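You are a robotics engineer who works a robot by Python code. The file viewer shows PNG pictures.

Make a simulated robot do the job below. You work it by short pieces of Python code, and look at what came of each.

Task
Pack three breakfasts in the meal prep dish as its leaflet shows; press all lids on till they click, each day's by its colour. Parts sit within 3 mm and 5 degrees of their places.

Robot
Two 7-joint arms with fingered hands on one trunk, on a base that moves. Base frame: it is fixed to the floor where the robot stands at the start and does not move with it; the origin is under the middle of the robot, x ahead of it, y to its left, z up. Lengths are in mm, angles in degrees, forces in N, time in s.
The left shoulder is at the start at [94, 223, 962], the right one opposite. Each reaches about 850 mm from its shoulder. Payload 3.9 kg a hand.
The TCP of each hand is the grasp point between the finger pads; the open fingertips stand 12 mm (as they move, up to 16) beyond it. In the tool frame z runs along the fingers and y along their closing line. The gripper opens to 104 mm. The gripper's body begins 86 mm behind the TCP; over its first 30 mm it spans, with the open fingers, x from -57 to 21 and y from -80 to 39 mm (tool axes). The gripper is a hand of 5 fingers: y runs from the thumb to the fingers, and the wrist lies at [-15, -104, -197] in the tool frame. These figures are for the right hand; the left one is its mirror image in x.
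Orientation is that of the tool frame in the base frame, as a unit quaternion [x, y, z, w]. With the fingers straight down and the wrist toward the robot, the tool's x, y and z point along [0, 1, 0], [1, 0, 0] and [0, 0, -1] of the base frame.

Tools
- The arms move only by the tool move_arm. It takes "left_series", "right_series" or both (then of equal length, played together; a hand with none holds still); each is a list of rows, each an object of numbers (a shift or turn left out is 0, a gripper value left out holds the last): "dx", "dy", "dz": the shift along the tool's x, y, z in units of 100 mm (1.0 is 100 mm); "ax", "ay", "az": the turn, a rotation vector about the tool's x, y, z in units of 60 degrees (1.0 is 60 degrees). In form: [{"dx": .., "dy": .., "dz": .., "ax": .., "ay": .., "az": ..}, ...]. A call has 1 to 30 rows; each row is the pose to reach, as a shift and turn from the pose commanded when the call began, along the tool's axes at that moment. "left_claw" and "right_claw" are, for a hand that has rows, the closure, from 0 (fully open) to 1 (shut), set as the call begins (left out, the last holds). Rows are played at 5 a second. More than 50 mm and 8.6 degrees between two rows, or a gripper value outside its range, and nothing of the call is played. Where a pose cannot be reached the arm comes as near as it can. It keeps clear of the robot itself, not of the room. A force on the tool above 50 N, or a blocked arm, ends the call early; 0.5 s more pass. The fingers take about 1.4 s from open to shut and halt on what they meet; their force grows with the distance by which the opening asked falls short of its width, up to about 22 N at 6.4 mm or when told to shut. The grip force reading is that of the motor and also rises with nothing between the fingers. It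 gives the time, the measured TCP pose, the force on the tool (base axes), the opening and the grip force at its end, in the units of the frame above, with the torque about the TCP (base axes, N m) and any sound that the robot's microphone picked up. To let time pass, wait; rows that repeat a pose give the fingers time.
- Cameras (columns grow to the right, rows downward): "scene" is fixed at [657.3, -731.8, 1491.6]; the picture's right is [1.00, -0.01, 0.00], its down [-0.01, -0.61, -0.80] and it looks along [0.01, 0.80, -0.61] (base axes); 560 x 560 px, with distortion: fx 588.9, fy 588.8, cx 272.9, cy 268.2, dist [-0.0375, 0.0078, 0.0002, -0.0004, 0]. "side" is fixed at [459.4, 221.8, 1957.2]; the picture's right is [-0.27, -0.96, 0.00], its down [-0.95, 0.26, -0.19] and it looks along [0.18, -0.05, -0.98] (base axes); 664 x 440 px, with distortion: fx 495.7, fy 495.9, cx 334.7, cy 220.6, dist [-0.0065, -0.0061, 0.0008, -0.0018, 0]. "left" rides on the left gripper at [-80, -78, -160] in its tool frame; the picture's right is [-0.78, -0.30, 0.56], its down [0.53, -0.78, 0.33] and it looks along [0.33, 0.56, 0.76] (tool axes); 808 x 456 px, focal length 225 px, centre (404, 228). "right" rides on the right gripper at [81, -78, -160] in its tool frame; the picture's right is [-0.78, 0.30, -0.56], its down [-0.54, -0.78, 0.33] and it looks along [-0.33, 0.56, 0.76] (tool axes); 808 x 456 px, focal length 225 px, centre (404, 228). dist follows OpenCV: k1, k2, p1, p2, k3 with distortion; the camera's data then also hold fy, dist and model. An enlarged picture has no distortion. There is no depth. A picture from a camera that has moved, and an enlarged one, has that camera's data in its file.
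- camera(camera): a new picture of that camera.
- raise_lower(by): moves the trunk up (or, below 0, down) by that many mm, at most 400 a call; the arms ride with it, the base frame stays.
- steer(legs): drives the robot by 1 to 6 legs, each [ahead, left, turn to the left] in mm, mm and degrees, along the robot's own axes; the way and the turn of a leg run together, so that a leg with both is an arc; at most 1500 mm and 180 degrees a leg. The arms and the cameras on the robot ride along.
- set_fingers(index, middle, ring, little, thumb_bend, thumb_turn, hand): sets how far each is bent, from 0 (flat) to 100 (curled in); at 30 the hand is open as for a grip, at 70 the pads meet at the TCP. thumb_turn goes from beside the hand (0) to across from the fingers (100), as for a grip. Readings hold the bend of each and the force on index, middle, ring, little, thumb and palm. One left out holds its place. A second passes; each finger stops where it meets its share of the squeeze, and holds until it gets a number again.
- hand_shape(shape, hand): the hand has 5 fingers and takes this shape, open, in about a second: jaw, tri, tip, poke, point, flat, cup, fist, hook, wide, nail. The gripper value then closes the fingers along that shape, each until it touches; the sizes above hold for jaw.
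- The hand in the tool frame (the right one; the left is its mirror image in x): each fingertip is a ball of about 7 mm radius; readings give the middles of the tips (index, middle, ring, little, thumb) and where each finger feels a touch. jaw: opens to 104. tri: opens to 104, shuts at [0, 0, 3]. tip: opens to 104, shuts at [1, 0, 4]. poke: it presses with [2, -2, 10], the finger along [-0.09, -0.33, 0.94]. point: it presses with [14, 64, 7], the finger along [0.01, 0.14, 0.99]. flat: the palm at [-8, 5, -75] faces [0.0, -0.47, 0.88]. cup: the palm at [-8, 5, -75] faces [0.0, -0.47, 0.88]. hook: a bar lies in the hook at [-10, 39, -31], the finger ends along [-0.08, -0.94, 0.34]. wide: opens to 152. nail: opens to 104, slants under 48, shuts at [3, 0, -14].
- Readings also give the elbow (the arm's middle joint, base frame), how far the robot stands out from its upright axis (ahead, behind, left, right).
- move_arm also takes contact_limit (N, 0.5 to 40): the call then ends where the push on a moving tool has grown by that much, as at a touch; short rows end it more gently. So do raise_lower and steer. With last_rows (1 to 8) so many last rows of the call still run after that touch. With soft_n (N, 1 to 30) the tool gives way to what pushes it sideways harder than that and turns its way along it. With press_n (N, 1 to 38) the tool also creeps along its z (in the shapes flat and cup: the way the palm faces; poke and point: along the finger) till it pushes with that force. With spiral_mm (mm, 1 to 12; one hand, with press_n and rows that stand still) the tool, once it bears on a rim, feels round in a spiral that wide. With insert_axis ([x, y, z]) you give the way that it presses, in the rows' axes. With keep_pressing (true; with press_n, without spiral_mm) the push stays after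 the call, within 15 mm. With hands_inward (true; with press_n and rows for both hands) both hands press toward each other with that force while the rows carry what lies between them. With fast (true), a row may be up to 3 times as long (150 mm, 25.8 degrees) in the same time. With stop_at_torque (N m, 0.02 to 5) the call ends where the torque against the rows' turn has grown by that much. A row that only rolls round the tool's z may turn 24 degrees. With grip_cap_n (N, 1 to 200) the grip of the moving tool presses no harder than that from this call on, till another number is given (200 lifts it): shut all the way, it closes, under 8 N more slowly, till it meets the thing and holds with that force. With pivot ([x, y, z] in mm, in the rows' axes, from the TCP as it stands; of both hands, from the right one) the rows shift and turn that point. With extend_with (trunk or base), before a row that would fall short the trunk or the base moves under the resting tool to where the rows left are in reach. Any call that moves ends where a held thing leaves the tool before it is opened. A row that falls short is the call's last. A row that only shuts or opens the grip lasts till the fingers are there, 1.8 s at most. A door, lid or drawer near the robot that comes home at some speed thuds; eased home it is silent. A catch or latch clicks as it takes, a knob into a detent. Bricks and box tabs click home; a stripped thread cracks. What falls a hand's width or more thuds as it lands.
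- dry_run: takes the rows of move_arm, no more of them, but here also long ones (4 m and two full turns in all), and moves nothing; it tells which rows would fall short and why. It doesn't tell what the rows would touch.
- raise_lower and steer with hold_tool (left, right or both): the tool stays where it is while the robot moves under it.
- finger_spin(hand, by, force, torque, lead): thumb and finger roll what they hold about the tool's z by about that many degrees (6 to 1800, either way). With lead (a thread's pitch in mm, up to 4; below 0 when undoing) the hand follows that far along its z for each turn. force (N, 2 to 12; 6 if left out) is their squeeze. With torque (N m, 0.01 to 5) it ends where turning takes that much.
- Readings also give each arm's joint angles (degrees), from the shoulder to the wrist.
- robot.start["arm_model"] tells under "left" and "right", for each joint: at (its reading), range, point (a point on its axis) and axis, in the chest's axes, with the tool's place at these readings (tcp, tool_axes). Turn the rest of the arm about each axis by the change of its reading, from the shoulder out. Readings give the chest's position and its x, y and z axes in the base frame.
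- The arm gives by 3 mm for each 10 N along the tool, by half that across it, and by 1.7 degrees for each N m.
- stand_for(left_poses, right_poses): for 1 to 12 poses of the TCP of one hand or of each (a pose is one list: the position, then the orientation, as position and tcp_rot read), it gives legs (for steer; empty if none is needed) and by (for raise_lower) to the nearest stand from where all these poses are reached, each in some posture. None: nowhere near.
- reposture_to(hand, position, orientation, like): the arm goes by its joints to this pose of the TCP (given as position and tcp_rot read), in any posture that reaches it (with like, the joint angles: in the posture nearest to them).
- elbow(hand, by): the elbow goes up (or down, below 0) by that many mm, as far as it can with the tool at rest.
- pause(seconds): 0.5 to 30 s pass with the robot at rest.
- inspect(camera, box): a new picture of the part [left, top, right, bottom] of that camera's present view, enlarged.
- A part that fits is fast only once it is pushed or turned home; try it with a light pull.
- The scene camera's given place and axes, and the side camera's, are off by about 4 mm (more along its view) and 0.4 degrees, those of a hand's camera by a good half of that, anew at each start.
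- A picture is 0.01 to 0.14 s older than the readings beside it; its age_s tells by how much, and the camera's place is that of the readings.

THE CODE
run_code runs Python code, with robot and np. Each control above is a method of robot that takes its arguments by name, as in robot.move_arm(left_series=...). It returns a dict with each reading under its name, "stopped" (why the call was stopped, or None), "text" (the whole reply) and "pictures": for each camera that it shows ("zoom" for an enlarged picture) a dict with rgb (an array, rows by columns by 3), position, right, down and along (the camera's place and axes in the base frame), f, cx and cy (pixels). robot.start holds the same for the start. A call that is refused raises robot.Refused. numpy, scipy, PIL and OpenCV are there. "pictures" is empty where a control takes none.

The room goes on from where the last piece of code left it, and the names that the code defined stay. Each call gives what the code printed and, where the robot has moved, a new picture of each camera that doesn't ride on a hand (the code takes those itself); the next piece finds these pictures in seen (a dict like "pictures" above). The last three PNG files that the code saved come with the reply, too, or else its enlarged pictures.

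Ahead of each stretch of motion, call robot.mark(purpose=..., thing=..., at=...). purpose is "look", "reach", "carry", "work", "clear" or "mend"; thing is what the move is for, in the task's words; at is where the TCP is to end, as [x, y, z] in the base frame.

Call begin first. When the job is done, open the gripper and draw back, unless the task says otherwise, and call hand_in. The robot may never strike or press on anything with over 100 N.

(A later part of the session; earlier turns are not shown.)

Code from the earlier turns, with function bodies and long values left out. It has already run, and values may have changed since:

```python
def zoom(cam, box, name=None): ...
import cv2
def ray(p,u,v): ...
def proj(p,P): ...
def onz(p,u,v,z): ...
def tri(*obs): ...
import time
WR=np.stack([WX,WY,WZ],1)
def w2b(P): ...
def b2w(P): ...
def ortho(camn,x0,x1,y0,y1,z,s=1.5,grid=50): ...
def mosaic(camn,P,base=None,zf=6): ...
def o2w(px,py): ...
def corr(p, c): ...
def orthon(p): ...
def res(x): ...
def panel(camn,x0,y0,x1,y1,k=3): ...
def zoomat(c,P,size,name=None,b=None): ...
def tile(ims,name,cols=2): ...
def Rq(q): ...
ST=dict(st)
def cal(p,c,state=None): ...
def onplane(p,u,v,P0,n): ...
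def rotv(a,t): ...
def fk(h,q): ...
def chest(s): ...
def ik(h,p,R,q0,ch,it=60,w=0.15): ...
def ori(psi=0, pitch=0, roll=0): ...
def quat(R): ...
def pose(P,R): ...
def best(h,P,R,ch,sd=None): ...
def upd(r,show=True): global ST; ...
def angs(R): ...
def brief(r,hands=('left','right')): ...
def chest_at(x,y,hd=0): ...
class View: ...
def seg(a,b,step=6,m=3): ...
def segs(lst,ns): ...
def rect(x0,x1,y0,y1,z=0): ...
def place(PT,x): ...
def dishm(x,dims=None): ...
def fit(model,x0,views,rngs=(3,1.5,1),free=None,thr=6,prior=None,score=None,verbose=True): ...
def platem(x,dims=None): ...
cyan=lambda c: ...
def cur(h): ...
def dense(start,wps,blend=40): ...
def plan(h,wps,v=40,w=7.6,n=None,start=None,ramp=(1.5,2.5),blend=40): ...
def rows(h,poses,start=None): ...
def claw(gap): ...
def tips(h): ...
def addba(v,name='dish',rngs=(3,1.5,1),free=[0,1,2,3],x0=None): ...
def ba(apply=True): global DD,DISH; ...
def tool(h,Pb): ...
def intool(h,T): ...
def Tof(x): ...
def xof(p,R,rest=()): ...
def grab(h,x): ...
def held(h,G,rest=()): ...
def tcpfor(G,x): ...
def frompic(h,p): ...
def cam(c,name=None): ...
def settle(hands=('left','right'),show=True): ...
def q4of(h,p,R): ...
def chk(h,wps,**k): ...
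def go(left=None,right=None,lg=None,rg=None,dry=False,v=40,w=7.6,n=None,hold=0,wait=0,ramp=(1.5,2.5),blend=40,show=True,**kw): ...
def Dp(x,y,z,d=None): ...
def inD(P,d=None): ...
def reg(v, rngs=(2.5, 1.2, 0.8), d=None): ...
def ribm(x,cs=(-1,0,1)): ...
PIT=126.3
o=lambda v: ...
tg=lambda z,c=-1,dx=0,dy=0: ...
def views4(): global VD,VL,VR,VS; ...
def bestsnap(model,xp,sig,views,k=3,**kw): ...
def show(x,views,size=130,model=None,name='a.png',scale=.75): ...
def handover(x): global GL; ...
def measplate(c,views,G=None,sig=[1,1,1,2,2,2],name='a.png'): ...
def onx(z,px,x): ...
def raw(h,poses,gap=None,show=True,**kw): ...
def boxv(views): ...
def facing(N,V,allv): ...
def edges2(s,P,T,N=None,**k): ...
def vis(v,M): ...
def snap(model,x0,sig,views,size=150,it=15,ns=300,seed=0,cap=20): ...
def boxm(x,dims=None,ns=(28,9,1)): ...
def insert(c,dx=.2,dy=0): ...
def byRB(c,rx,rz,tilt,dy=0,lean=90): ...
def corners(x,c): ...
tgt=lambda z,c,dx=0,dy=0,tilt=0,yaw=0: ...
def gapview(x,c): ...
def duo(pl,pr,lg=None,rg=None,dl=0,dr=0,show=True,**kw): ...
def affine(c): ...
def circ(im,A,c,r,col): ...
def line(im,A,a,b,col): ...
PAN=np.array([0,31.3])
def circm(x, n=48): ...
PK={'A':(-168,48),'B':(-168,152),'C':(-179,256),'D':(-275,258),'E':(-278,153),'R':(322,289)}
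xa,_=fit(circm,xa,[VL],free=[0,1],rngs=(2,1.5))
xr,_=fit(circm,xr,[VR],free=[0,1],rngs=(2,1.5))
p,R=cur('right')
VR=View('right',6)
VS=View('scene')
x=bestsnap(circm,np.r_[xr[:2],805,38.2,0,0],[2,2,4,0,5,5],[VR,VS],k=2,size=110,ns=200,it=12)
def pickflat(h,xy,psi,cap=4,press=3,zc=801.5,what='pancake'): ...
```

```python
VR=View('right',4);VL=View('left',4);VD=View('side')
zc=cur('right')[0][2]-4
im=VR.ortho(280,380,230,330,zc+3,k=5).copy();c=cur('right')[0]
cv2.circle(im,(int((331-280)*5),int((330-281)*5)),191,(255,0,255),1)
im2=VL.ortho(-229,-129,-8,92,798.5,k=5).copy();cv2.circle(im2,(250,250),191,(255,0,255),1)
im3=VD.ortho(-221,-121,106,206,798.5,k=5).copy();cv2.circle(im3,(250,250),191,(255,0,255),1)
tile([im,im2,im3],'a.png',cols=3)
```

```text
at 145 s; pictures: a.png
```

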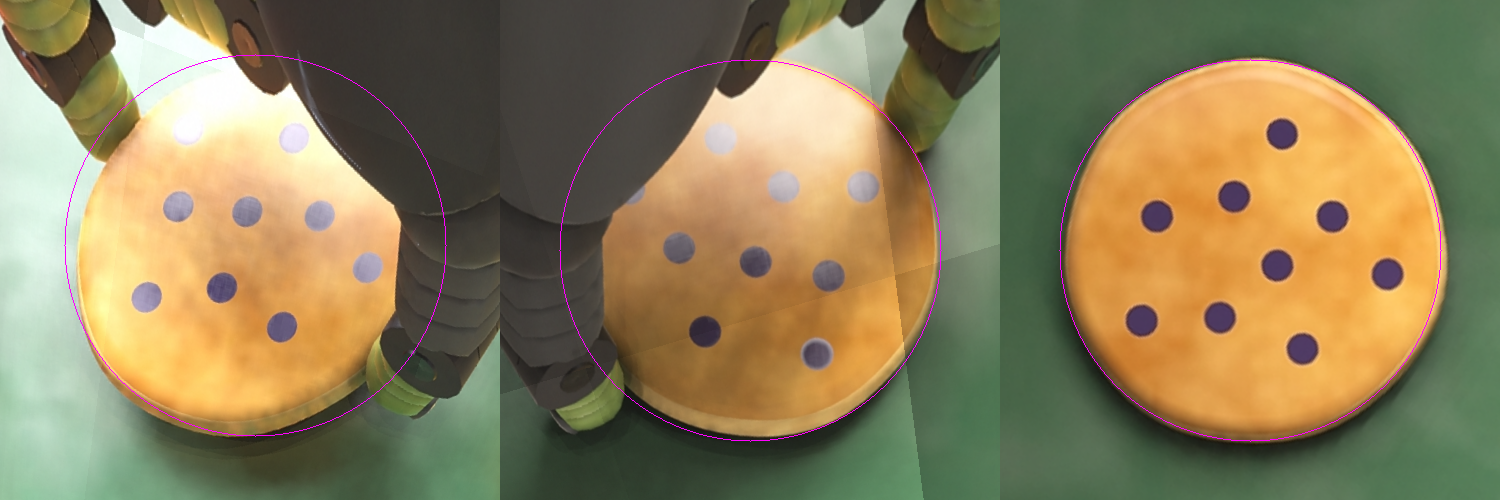

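```python
def Dz(c,off,z): return Dp(c*PIT+off[0],off[1],z)
pl,Rl=cur('left');pr,Rr=cur('right')
tl=Dz(-1,PAN,14);tr=Dz(1,PAN,14)
wl=[(pl+[0,0,10],Rl,3),(pl+[10,5,70],Rl),(tl+[0,0,25],ori(-50),20),(tl,ori(-50))]
wr=[(pr+[0,-5,58],Rr),(tr+[0,0,22],ori(50),20),(tr,ori(50))]
robot.mark(purpose='carry',thing='first pancakes into the dish',at=list(w2b(tl)))
duo(plan('left',wl,v=35,ramp=(3,2.5)),plan('right',wr,v=28),lg=0,rg=0,grip_cap_n=2.5)
print(ST['left_fingertips'],ST['right_fingertips'])
settle();VL=View('left');VR=View('right');reg(VL);reg(VR)
def pview(v,c,z,size=110,k=4,r=38.2,off=PAN):
    C=Dz(c,off,0);im=v.ortho(C[0]-size/2,C[0]+size/2,C[1]-size/2,C[1]+size/2,z,k=k).copy()
    n=int(size*k/2);cv2.circle(im,(n,n),int(round(r*k)),(255,0,255),1);cv2.drawMarker(im,(n,n),(255,0,255),cv2.MARKER_CROSS,10,1);return im
tile([pview(VL,-1,cur('left')[0][2]-4.5),pview(VR,1,cur('right')[0][2]-4.5)],'a.png')
```

```text
t 148.5 stopped: stopped in row 12 (right hand): the held thing left the tool; the commanded pose is now the measured one {}
  left [ 60.2 121.5 849.4] [-49.9   0.2  -0.3] F [ 0.5  1.2 -0.1] gap 64.7 grip 2.5 ff [2.3, 0.1, 0.1, 0.0, 2.2, 0.1] q [ 71  50 -82 113  64 -51  16]
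  right [311.9 122.8 849. ] [49.9  0.1 -0.1] F [-0.2  0.7  1. ] gap 47.1 grip 0.0 ff [0.0, 0.1, 0.0, 0.0, 0.0, 0.1] q [  86   54 -102  114   68  -40   18]
  >> ['left_touch: [[0.2, 33.7, 3.7], -, -, -, [-0.1, -34.2, 2.8]]', 'stopped in row 12 (right hand): the held thing left the tool; the commanded pose is now the measured one']
[[-0.6, 39.5, 4.1], [8.6, -4.4, -52.4], [25.4, -5.7, -60.1], [36.1, -7.8, -66.3], [0.7, -42.1, 2.3]] [[0.0, 29.3, 3.7], [-7.3, -3.8, -47.4], [-25.2, -7.2, -54.3], [-35.3, -7.9, -63.0], [0.1, -32.5, 2.6]]
  settled left [ 59.6 122.7 849.8] [-49.9   0.1  -0.2]
  settled right [312.2 123.8 849.1] [49.9 -0.1  0. ]
reg left [ 0.1 -1.1 -0.4] [0.03, 0.09, -0.08] 165 0.14
reg right [-0.3 -0.8 -0.8] [0.06, 0.05, -0.0] 169 0.11
at 150 s; pictures: scene, side, a.png
```

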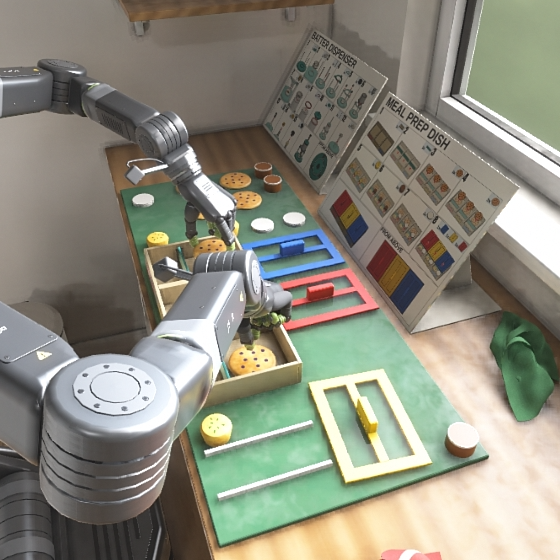

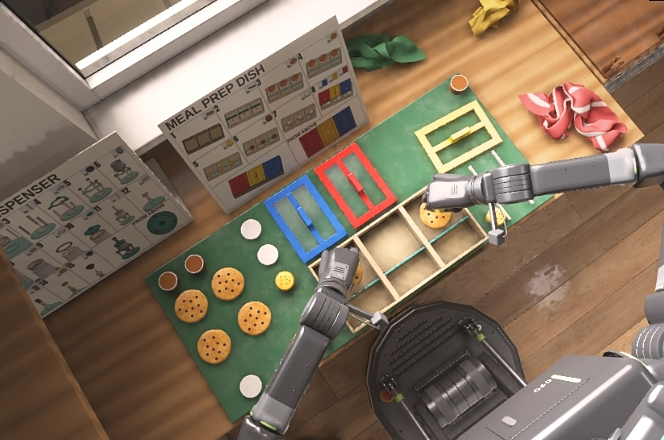

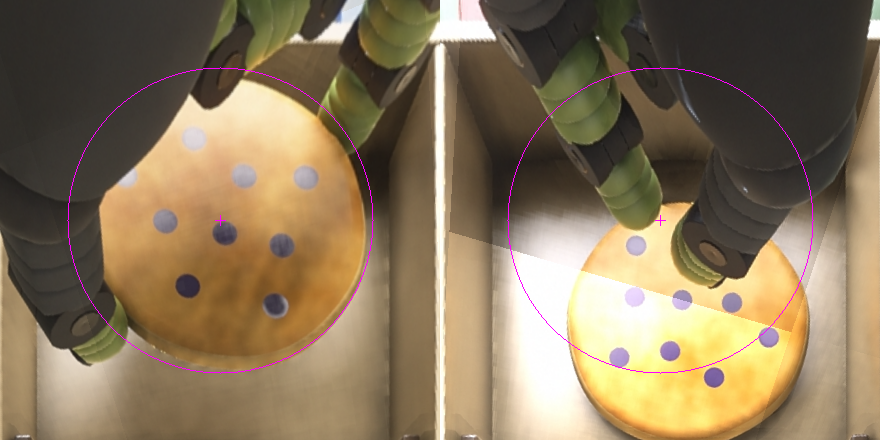

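```python
def ellm(x,n=56):
    # centre, half axes along and across the pinch, yaw of the pinch
    t=np.linspace(0,2*np.pi,n,endpoint=False);a=np.radians(x[5]);u=np.array([-np.sin(a),np.cos(a),0]);w=np.array([np.cos(a),np.sin(a),0])
    P=np.cos(t)[:,None]*u*x[3]+np.sin(t)[:,None]*w*x[4];T=-np.sin(t)[:,None]*u*x[3]+np.cos(t)[:,None]*w*x[4]
    return P+x[:3],T/np.linalg.norm(T,axis=1)[:,None]
VS=View('scene');VD=View('side')
p=cur('left')[0]
xl=bestsnap(ellm,[p[0],p[1],p[2]-4,35,38.2,-50],[2,2,1.5,1.5,.5,0],[VL,VS,VD],k=2,size=110,ns=200,it=12);print(xl,inD(xl)-np.r_[PAN+[-PIT,0],0])
xr=bestsnap(ellm,[*Dz(1,PAN,-35.5),38,38,50],[4,4,0,1.5,1.5,0],[VR,VS,VD],k=2,size=110,ns=200,it=12);print(xr,inD(xr)-np.r_[PAN+[PIT,0],0])
tile([VL.look(xl[:3],110,ellm(xl)[0])['shown'],VS.look(xl[:3],110,ellm(xl)[0])['shown'][100:500],VR.look(xr[:3],110,ellm(xr)[0])['shown'],VS.look(xr[:3],110,ellm(xr)[0])['shown'][100:500]],'a.png')
```

```text
[44, 45]
[ 60.4 121.  848.   33.1  37.2 -50. ] [ 1.1 -1.5 12.2]
[77, 77]
[318.  119.2 800.3  38.4  38.8  50. ] [  6.1  -3.9 -35.5]
at 150 s; pictures: a.png
```

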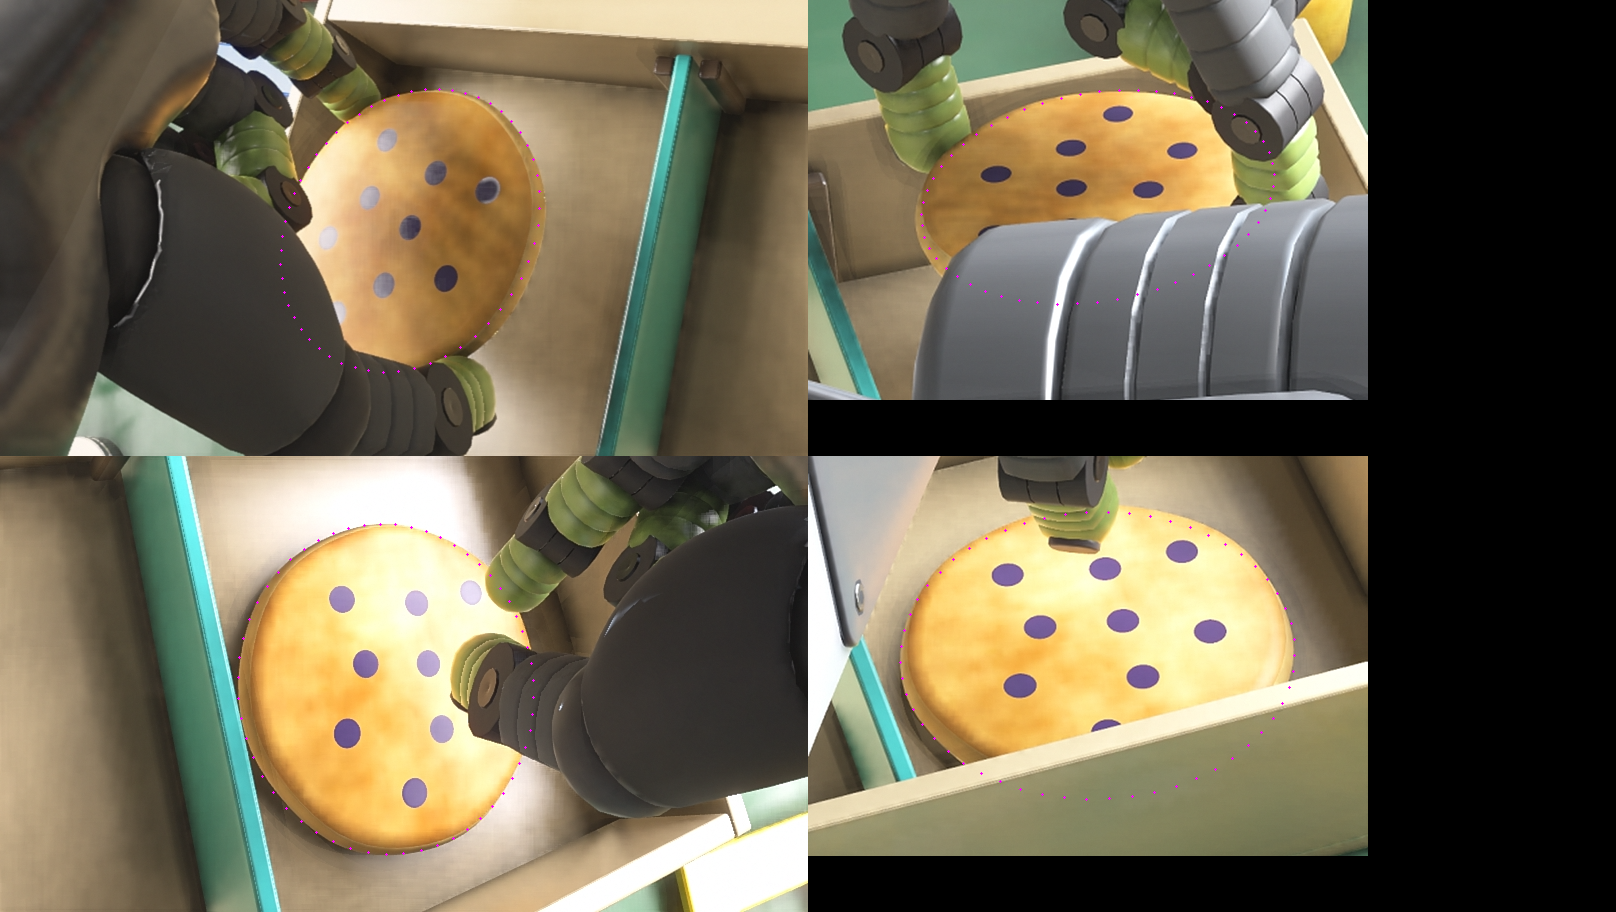

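```python
p,R=cur('left');q=p+[-.9,1.3,0]
robot.mark(purpose='carry',thing="first pancake, Monday",at=list(w2b([q[0],q[1],807])))
go(left=[([q[0],q[1],840],R,3),([q[0],q[1],807],R)],v=8,contact_limit=3)
assert cur('left')[0][2]<812
uy=ori(50)[:,1]@WR
hr=np.r_[xr[:2]+uy[:2]*1.5,835]
robot.mark(purpose='clear',thing="first pancake, Monday",at=list(w2b([q[0],q[1],850])))
p,R=cur('left')
duo([(p,R)]*3+plan('left',[(p+[0,0,45],R)],v=15),plan('right',[(hr,ori(50))],v=8),lg=84,rg=84,grip_cap_n=10)
settle();VL=View('left');VR=View('right');VS=View('scene');reg(VL);reg(VR);print(ST['right_fingertips'])
def mpan(c,views,z=-35.5,x0=None,sig=3):
    x=bestsnap(circm,np.r_[Dz(c,PAN if x0 is None else x0,z),38.4],[sig,sig,0,0],views,k=1,size=110,ns=150,it=10)
    x,_=fit(circm,x,views,free=[0,1],rngs=(1.5,1.2),verbose=False);print('pancake',c,inD(x)[:2]-PAN-[c*PIT,0]);return x
x1=mpan(-1,[VL]);x3=mpan(1,[VR],x0=PAN+[6,-4])
tile([VL.look(x1[:3],120,circm(x1)[0])['shown'],VR.look(x3[:3],120,circm(x3)[0])['shown']],'a.png')
```

```text
t 150.6 stopped: stopped in row 1 (right hand): the held thing left the tool; the commanded pose is now the measured one {}
  left [ 59.9 121.3 849.3] [-49.9   0.2  -0.3] F [-1.1  0.6 -1.1] gap 63.5 grip 2.5 ff [2.0, 0.0, 0.0, 0.0, 2.1, 0.1] q [ 71  50 -82 113  64 -51  16]
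  >> ['left_touch: [[0.2, 32.4, 4.0], -, -, -, [0.3, -35.3, 2.5]]', 'stopped in row 1 (right hand): the held thing left the tool; the commanded pose is now the measured one']
Traceback (most recent call last):
  File "code82", line 4, in <module>
    assert cur('left')[0][2]<812
           ^^^^^^^^^^^^^^^^^^^^^
AssertionError
at 151 s; pictures: scene, side
```

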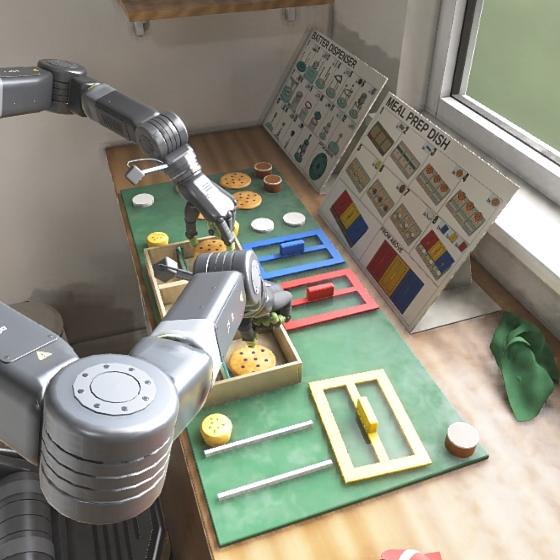

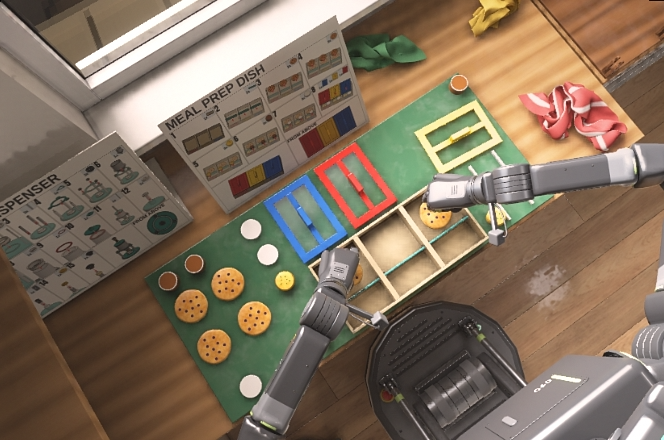

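```python
p,R=cur('left')
uy=ori(50)[:,1]@WR
hr=np.r_[xr[:2]+uy[:2]*1.5,845]
q=p+[-.9,1.3,0]
duo(plan('left',[([q[0],q[1],840],R,3),([q[0],q[1],808],R)],v=11),plan('right',[(hr,ori(50))],n=5),rg=84)
assert cur('left')[0][2]<812 and ST['left_finger_gap']>55
robot.mark(purpose='clear',thing="first pancake, Monday",at=list(w2b([q[0],q[1],850])))
p,R=cur('left')
raw('left',[(p,R)]*3+plan('left',[(p+[0,0,45],R)],v=15),gap=84,grip_cap_n=10)
settle();VL=View('left');VR=View('right');VS=View('scene');reg(VL);reg(VR);print(ST['right_fingertips'])
def mpan(c,views,z=-35.5,x0=None,sig=3):
    x=bestsnap(circm,np.r_[Dz(c,PAN if x0 is None else x0,z),38.4],[sig,sig,0,0],views,k=1,size=110,ns=150,it=10)
    x,_=fit(circm,x,views,free=[0,1],rngs=(1.5,1.2),verbose=False);print('pancake',c,inD(x)[:2]-PAN-[c*PIT,0]);return x
x1=mpan(-1,[VL]);x3=mpan(1,[VR],x0=PAN+[6,-4])
tile([VL.look(x1[:3],120,circm(x1)[0])['shown'],VR.look(x3[:3],120,circm(x3)[0])['shown']],'a.png')
```

```text
t 152.3 stopped: None {}
  left [ 59.1 122.8 807.8] [-49.9   0.2  -0.3] F [-0.2 -0.6 -0.4] gap 63.3 grip 2.7 ff [2.1, 0.0, 0.0, 0.0, 2.2, 0.1] q [ 67  48 -84 110  60 -47  15]
  right [318.8 120.8 845.3] [49.9  0.1  0. ] F [0.5 0.6 0. ] gap 84.2 grip 0.0 ff [0.1, 0.1, 0.1, 0.1, 0.0, 0.1] q [  86   55 -102  114   68  -40   17]
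  >> ['left_touch: [[-0.4, 32.3, 3.9], -, -, -, [-0.5, -34.5, 2.6]]']
t 155.5 stopped: None {}
  left [ 58.8 123.2 853.8] [-49.9   0.2  -0.3] F [-0.8 -0.1 -1.1] gap 82.0 grip 0.0 ff [0.0, 0.0, 0.1, 0.0, 0.0, 0.0] q [ 71  50 -81 113  64 -52  16]
  settled left [ 59.3 122.2 853.6] [-50.    0.   -0.3]
  settled right [317.1 121.4 845.4] [49.9 -0.   0.1]
reg left [-0.7  1.1 -0.2] [0.05, -0.04, 0.03] 164 0.13
reg right [ 0.  -1.1 -1.5] [0.01, 0.06, -0.0] 159 0.17
[[0.0, 49.0, 3.5], [-9.2, -3.4, -47.1], [-25.0, -6.8, -54.5], [-37.6, -8.9, -60.4], [-0.1, -50.3, 2.7]]
[30]
pancake -1 [-0.9  1.7]
[30]
pancake 1 [ 6.  -3.6]
at 156 s; pictures: scene, side, a.png
```

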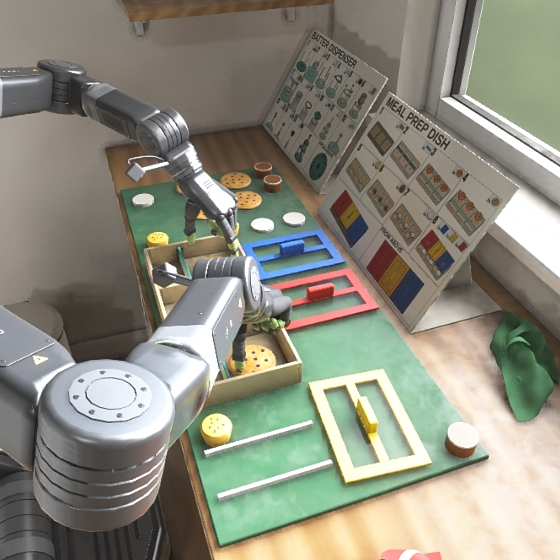

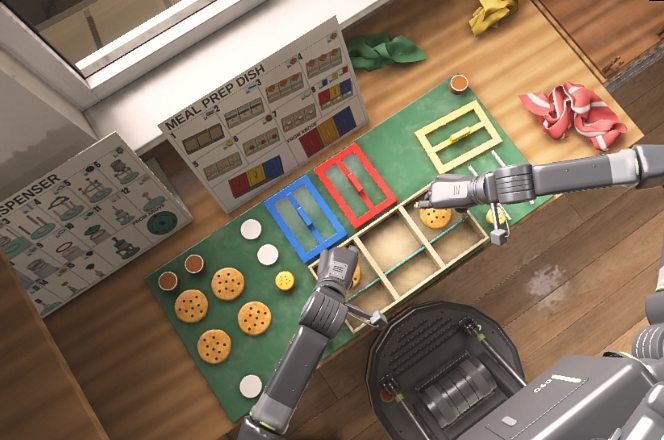

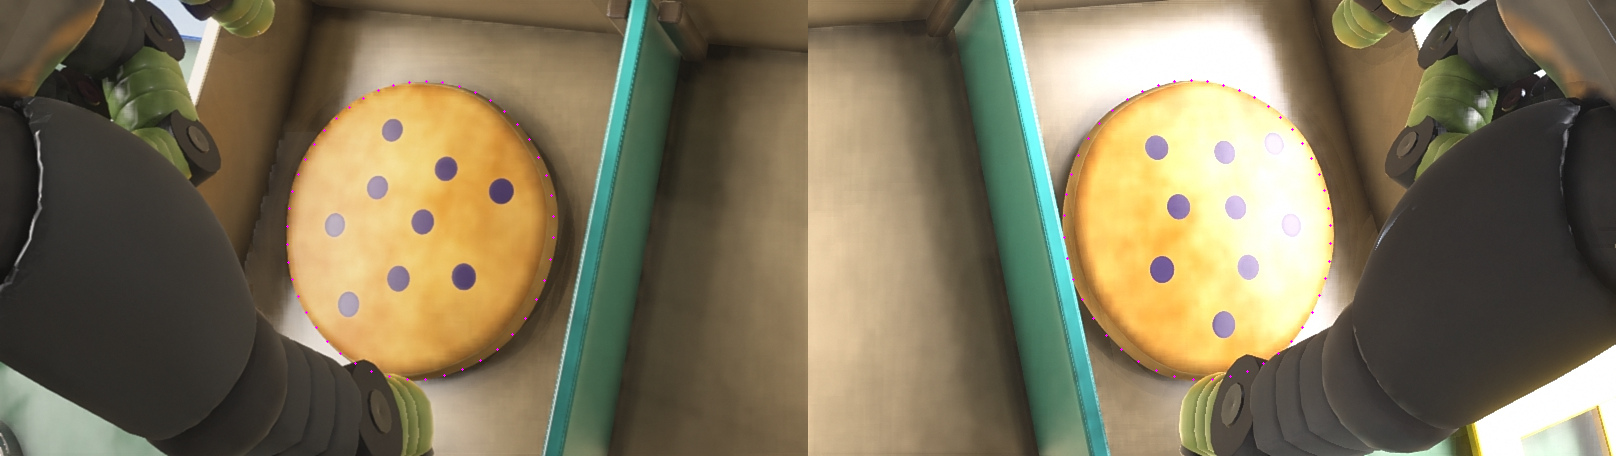

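```python
p,R=cur('right');pl,Rl=cur('left')
a=np.array([p[0],p[1],808.]);b=a+uy*10
wl=[(pl+[-30,5,25],Rl),([*PK['B'][:2],870],ori(-50)),([*PK['B'][:2],822],ori(-50))]
robot.mark(purpose='mend',thing="Wednesday's pancake to its place",at=list(w2b(b)))
duo(plan('left',wl),plan('right',[(a,R)],v=11)+plan('right',[(b,R)],v=4,start=(a,R)))
settle();VL=View('left');VR=View('right');VD=View('side');reg(VR)
x3=mpan(1,[VR]);x1=mpan(-1,[VD])
xb,_=fit(circm,PK['B'],[VL],free=[0,1],rngs=(3,2,1.5))
tile([VL.look(xb[:3],120,circm(xb)[0])['shown'],VR.look(x3[:3],120,circm(x3)[0])['shown'],VD.look(x1[:3],120,circm(x1)[0])['shown']],'a.png')
```

```text
t 158.7 stopped: None {}
  left [-171.1  155.1  820.6] [-49.9   0.1   0.1] F [-0.  -0.1 -0.3] gap 82.0 grip 0.1 ff [0.0, 0.1, 0.0, 0.0, 0.0, 0.0] q [ 66  69 -78  92 103 -46 -40]
  right [309.9 126.1 807.7] [49.9  0.  -0.1] F [0.4 0.3 0.2] gap 84.2 grip 0.1 ff [0.0, 0.0, 0.0, 0.0, 0.0, 0.0] q [  82   53 -102  110   64  -37   18]
  settled left [-172.5  155.6  821.3] [-49.8  -0.1   0. ]
  settled right [308.4 125.9 807.6] [49.9 -0.1  0.1]
reg right [ 0.7  0.5 -0.9] [0.01, -0.01, -0.04] 148 0.12
[21]
pancake 1 [0.2 0.9]
[31]
pancake -1 [-0.7  1.1]
[-170.24, 155.89, 796.0, 38.4] [('left', 48, 0.21)]
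at 159 s; pictures: scene, side, a.png
```

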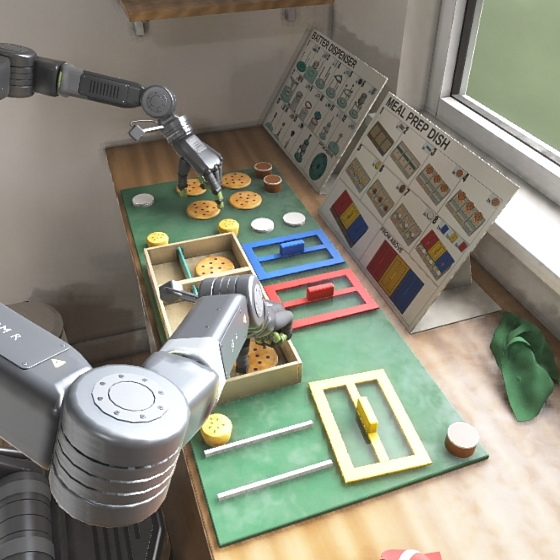

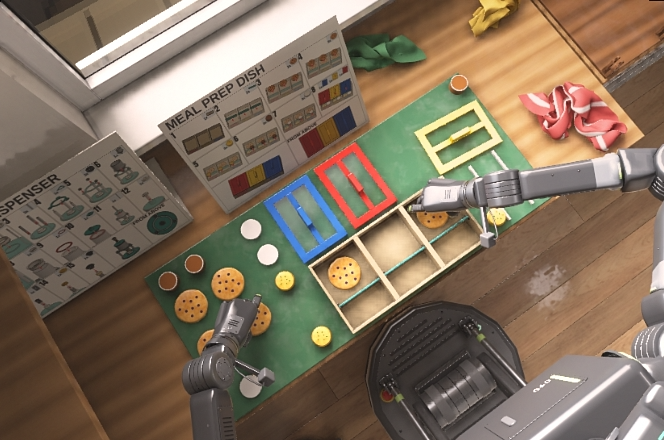

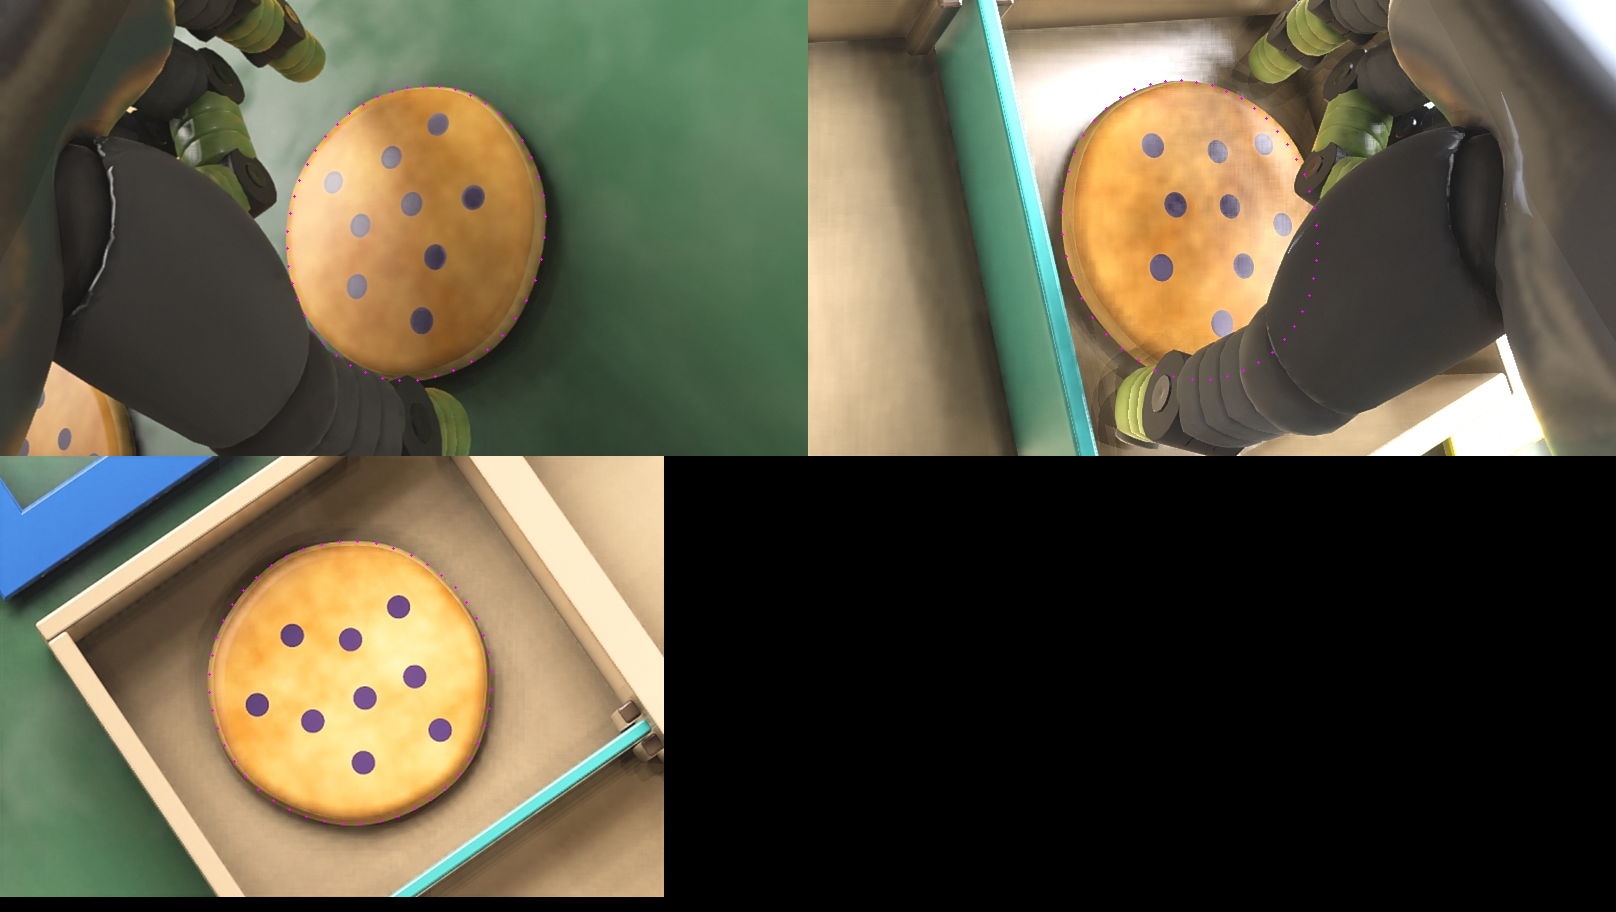

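```python
def truetcp(v):
    h=v.c;p=np.array(v.state[h+'_position']);return b2w(p+v.d[:3]+np.cross(np.radians(v.d[3:]),p-v.b['position']))
def fixpose(v):
    reg(v);ST[v.c+'_position']=list(w2b(truetcp(v)))
def pancake(xy,c,layer,nxt=None,right=None):
    r=pickflat('left',xy,-50,cap=3.5)
    assert 66<ST['left_finger_gap']<79,ST['left_finger_gap']
    pl,Rl=cur('left');zt=808+8.7*layer;tl=Dz(c,PAN,14+4*layer)
    wl=[(pl+[0,0,10],Rl,3),(pl+[10,0,72],Rl),(tl+[0,0,22],ori(-50),20),(tl,ori(-50))]
    robot.mark(purpose='carry',thing='pancake into the dish',at=list(w2b([tl[0],tl[1],zt])))
    r=raw('left',plan('left',wl,v=42,ramp=(3,2.5)),gap=0,grip_cap_n=2.3)
    assert not r['stopped'] and ST['left_finger_gap']>55
    time.sleep(.4);v=View('left');fixpose(v);p,R=cur('left');print('hover error',p-tl)
    im=pview(v,c,p[2]-1.5)
    q=tl+R[:,1]@WR*0.3
    r=raw('left',plan('left',[([q[0],q[1],p[2]-8],R,3),([q[0],q[1],zt],R)],v=12),show=False)
    assert not r['stopped'],r['stopped']
    print('down at',cur('left')[0],r['left_ft_force'],ST['left_finger_gap'])
    p,R=cur('left');robot.mark(purpose='clear',thing='pancake, now in the dish',at=list(w2b(p+[0,0,60])))
    w=[(p+[0,0,58],R,25)]+(nxt or [])
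    raw('left',[(p,R)]*3+plan('left',w,ramp=(3,2.5)),gap=85,grip_cap_n=10)
    return im
pr,Rr=cur('right')
robot.mark(purpose='clear',thing="Wednesday's pancake",at=list(w2b([500,130,885])))
go(right=[(pr-uy*3,Rr,1),(pr-uy*3+[0,0,65],Rr,25),([500,130,885],ori(45))],ramp=(3,2.5))
hov=lambda k:[([*PK[k][:2],875],ori(-50)),([*PK[k][:2],822],ori(-50))]
im=pancake(xb[:2],0,0,nxt=hov('C'))
settle();VL=View('left');VD=View('side')
x2=mpan(0,[VD]);x3=mpan(1,[VD])
xb,_=fit(circm,PK['C'],[VL],free=[0,1],rngs=(3,2,1.5))
tile([im,VL.look(xb[:3],120,circm(xb)[0])['shown'],VD.look(Dp(0,0,-30),220)['shown']],'a.png')
```

```text
t 161.4 stopped: None {}
  right [500.5 129.3 885. ] [45.   0.3 -0.2] F [ 0.2  0.8 -0.2] gap 84.2 grip 0.0 ff [0.0, 0.0, 0.0, 0.0, 0.0, 0.1] q [ 88  77 -97 105 100 -44 -24]
  >> ['left_mean force: [-0.02, 0.02, 0.73]', 'left_touch: [[-3.0, 53.4, 9.9], -, -, -, [-3.1, -54.3, 9.3]]']
on the mat at [-169.5  159.2  799.9] [0.1, -0.7, 2.3]
t 165.3 stopped: None {}
  left [-168.3  157.3  801.9] [-49.9   0.1   0.2] F [ 0.  -0.2  3.3] gap 70.7 grip 3.7 ff [5.0, 0.0, 0.1, 0.0, 4.3, 0.0] q [ 64  67 -78  89 104 -43 -42]
  >> ['left_mean force: [-0.24, 0.07, 4.22]', 'left_touch: [[-1.1, 39.8, 7.5], -, -, -, [-0.7, -41.4, 7.6]]']
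[[0.4, 40.4, 4.1], [8.6, -3.5, -52.6], [24.9, -6.6, -62.0], [36.1, -6.6, -66.8], [-0.2, -44.1, 2.9]]
t 169.1 stopped: None {}
  left [183.7 124.2 848.1] [-50.4  -0.1  -0.4] F [ 0.1 -0.7 -0.5] gap 66.2 grip 2.2 ff [2.0, 0.0, 0.1, 0.1, 1.9, 0.1] q [ 73  30 -84 107  54 -57  31]
  >> ['left_touch: [[0.3, 33.4, 3.5], -, -, -, [-0.4, -36.3, 5.0]]']
reg left [-0.6  0.3  0.9] [0.01, -0.03, -0.04] 146 0.12
hover error [-2.2  0.5 -2.3]
  >> ['left_touch: [[-1.0, 33.2, 4.8], -, -, -, [1.2, -35.5, 5.1]]']
down at [185.9 122.  808.9] [0.2, 0.0, -0.3] 65.5
t 175.8 stopped: None {}
  left [-179.4  254.7  822.5] [-49.8  -0.3  -0.1] F [-0.1  0.3  0.2] gap 83.6 grip 0.2 ff [0.0, 0.1, 0.0, 0.0, 0.0, 0.0] q [ 69  51 -71  62 105 -56 -51]
  settled left [-179.   254.9  822. ] [-50.   -0.3  -0.1]
  settled right [500.2 131.4 884.6] [45.1  0.1 -0. ]
[32]
pancake 0 [ 0.9 -1.3]
[33]
pancake 1 [0.5 1. ]
[-177.52, 255.4, 796.0, 38.46] [('left', 45, 0.36)]
at 176 s; pictures: scene, side, a.png
```

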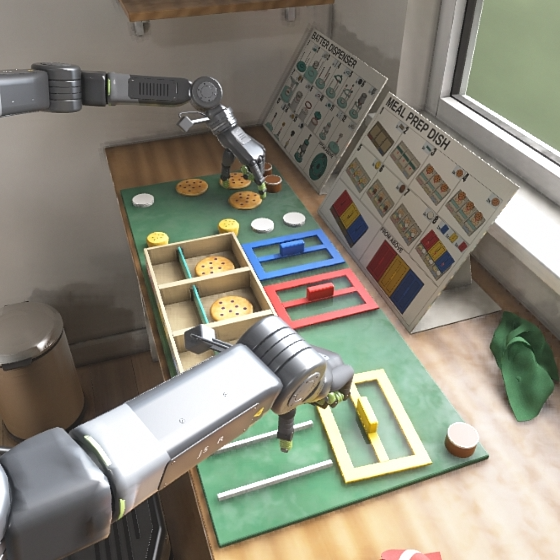

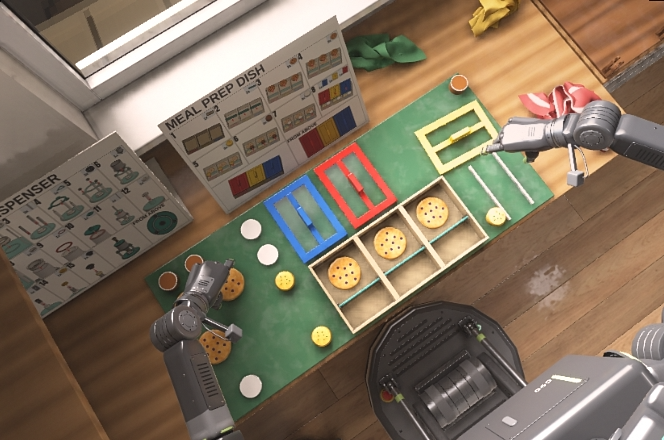

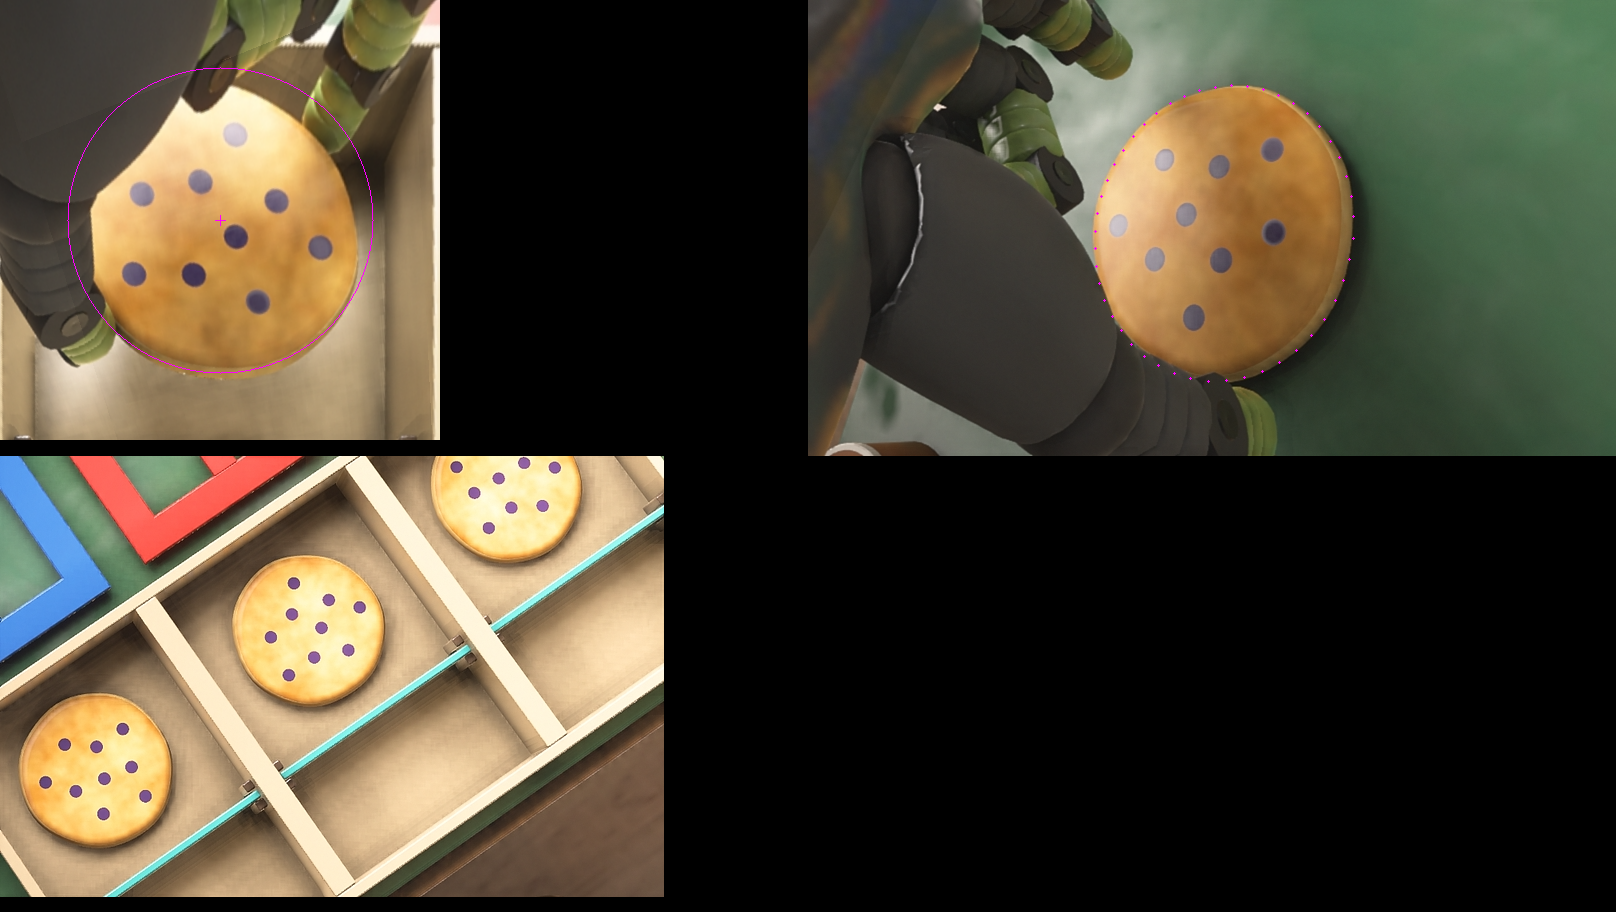

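```python
PAN0=PAN.copy()
def pancake2(xy,c,low,nxt):
    global PAN
    PAN=PAN0+np.array(low)*.5
    try: im=pancake(xy,c,1,nxt=nxt)
    finally: PAN=PAN0
    return im
im=pancake2(xb[:2],1,(.5,1.),hov('D'))
settle();VL=View('left');VD=View('side')
x3=mpan(1,[VD],z=-26.7)
xb,_=fit(circm,PK['D'],[VL],free=[0,1],rngs=(3,2,1.5))
tile([VL.look(xb[:3],120,circm(xb)[0])['shown'],VD.look(x3[:3],130,circm(x3)[0])['shown']],'a.png')
```

```text
>> ['left_mean force: [0.17, -0.1, 0.69]', 'left_touch: [[-1.6, 54.1, 9.7], -, -, -, [-2.1, -55.0, 10.2]]']
on the mat at [-178.1  255.4  800. ] [0.4, 1.3, 2.1]
t 179.9 stopped: None {}
  left [-177.6  256.   802.8] [-49.9   0.1   0.4] F [-0.7  0.3  4. ] gap 71.0 grip 3.4 ff [5.2, 0.0, 0.1, 0.0, 4.4, 0.0] q [ 67  50 -72  60 107 -54 -54]
  >> ['left_mean force: [-0.16, 0.37, 3.82]', 'left_touch: [[-1.6, 40.8, 7.9], -, -, -, [-1.2, -41.9, 6.4]]']
[[0.2, 41.3, 4.8], [8.9, -4.3, -52.1], [24.4, -7.1, -59.1], [36.0, -8.8, -64.5], [0.1, -44.6, 3.3]]
t 183.8 stopped: None {}
  left [313.8 124.4 851.7] [-49.7   0.2  -0.1] F [ 0.6 -0.5  0.2] gap 64.4 grip 2.9 ff [2.2, 0.0, 0.1, 0.0, 2.2, 0.0] q [ 75   8 -86  92  50 -61  39]
  >> ['left_touch: [[-0.9, 33.6, 4.1], -, -, -, [1.3, -36.2, 4.5]]']
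reg left [ 0.4  0.1 -0.1] [-0.0, -0.02, -0.01] 86 0.11
hover error [ 0.1  0.4 -2. ]
  >> ['left_touch: [[-1.4, 33.7, 3.9], -, -, -, [0.8, -36.3, 3.9]]']
down at [312.9 122.7 816.5] [0.1, 0.0, -0.5] 64.2
t 191.5 stopped: None {}
  left [-277.8  262.7  821.1] [-50.4   0.   -0.4] F [-0.2 -0.2  0. ] gap 82.3 grip 0.0 ff [0.0, 0.0, 0.0, 0.1, 0.1, 0.0] q [ 72  46 -68  34 113 -68 -74]
  settled left [-277.3  263.2  821.6] [-50.4  -0.   -0.5]
  settled right [499.8 131.1 884.8] [45.2  0.1 -0. ]
[28]
pancake 1 [0.6 1.7]
[-274.44, 260.23, 796.0, 38.42] [('left', 48, 0.29)]
at 192 s; pictures: scene, side, a.png
```

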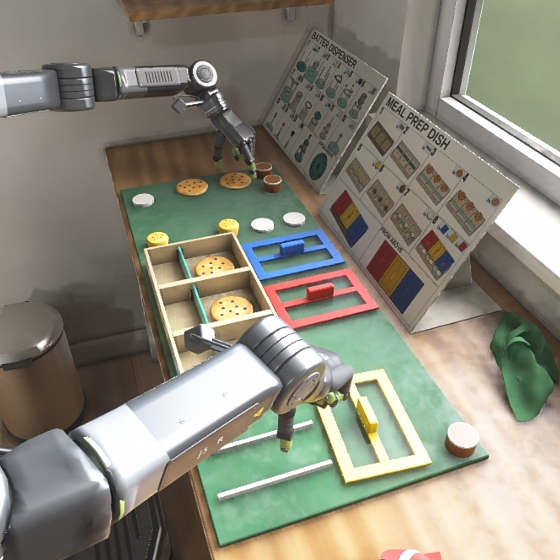

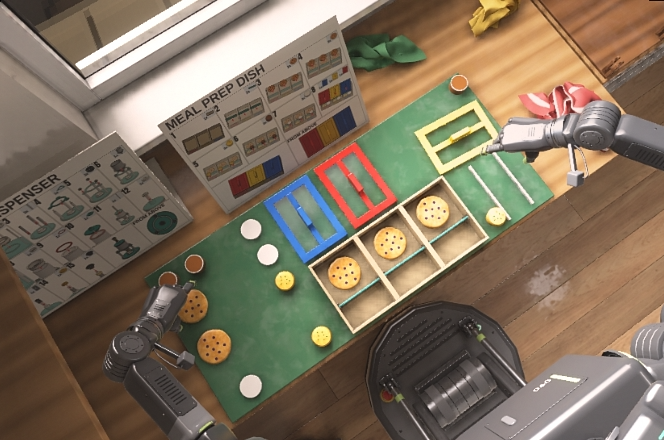

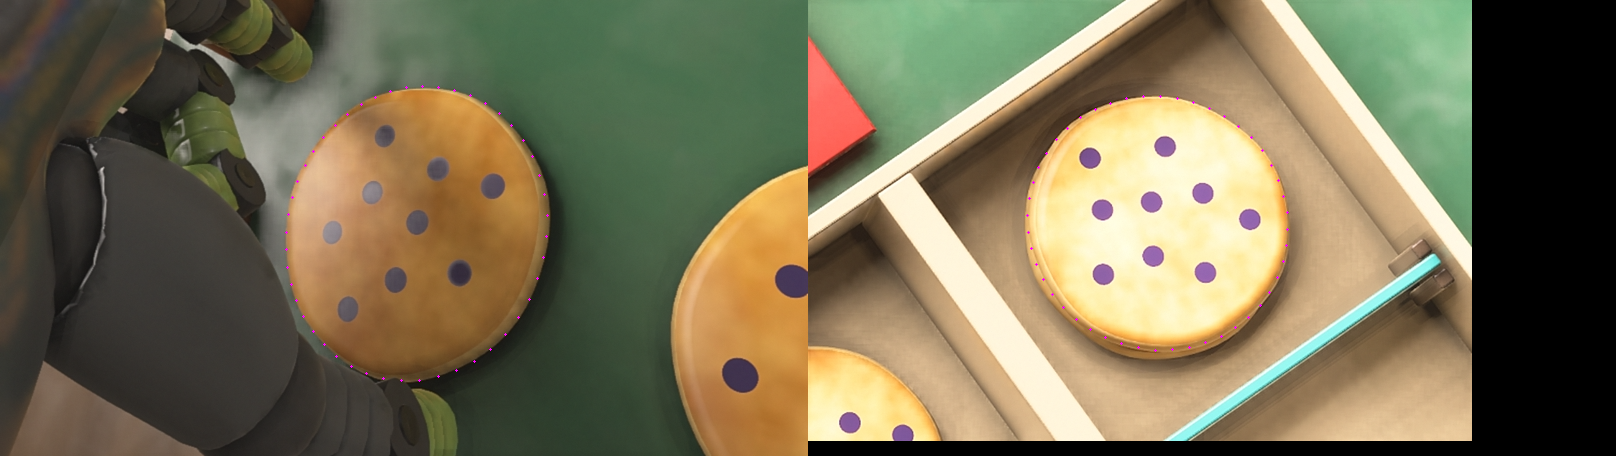

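```python
im=pancake2(xb[:2],0,(.9,-1.3),hov('E'))
settle();VL=View('left');VD=View('side')
x3=mpan(0,[VD],z=-26.7)
xb,_=fit(circm,PK['E'],[VL],free=[0,1],rngs=(3,2,1.5))
tile([VL.look(xb[:3],120,circm(xb)[0])['shown'],VD.look(x3[:3],130,circm(x3)[0])['shown']],'a.png')
```

```text
>> ['left_mean force: [-0.03, -0.28, 0.93]', 'left_touch: [[-0.3, 50.8, 9.8], -, -, -, [-2.1, -55.2, 10.0]]']
on the mat at [-274.2  259.6  800.3] [0.9, -0.4, 2.3]
t 195.9 stopped: None {}
  left [-274.   261.1  801.1] [-49.7   0.2   0.4] F [-0.7  1.2  4.4] gap 73.1 grip 3.3 ff [4.0, 0.1, 0.1, 0.0, 3.6, 0.0] q [ 69  46 -68  35 113 -65 -75]
  >> ['left_mean force: [0.1, 0.0, 3.2]', 'left_touch: [[-1.5, 42.2, 7.9], -, -, -, [-1.6, -43.2, 7.8]]']
[[0.1, 41.8, 5.0], [9.1, -4.4, -49.1], [24.9, -7.3, -56.7], [35.9, -7.7, -63.0], [-0.7, -45.4, 2.8]]
t 199.5 stopped: None {}
  left [186.  121.8 852.5] [-50.1  -0.1  -0.1] F [-0.1  0.1 -0.4] gap 68.8 grip 1.9 ff [1.3, 0.1, 0.1, 0.0, 1.4, 0.1] q [ 73  29 -83 107  54 -59  31]
  >> ['left_touch: [[0.1, 34.0, 4.0], -, -, -, [0.0, -36.4, 4.0]]']
reg left [ 0.6 -0.6 -0.3] [0.01, 0.02, -0.05] 147 0.12
hover error [-0.7  0.4 -1.3]
  >> ['left_touch: [[-0.1, 33.7, 4.2], -, -, -, [-0.4, -36.1, 3.0]]']
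down at [187.2 120.9 815.2] [0.4, -0.4, 0.1] 68.5
t 206.7 stopped: None {}
  left [-279.3  154.3  822.8] [-50.1  -0.    0. ] F [-0.7  0.5  0.5] gap 84.7 grip 0.1 ff [0.1, 0.0, 0.0, 0.0, 0.0, 0.1] q [ 65  72 -75  74 119 -55 -64]
  settled left [-279.4  155.5  822.3] [-50.3  -0.1  -0. ]
  settled right [500.1 130.4 883.7] [45.1  0.1 -0. ]
[30]
pancake 0 [ 1.1 -1.1]
[-277.72, 154.74, 796.0, 38.45] [('left', 45, 0.22)]
at 207 s; pictures: scene, side, a.png
```

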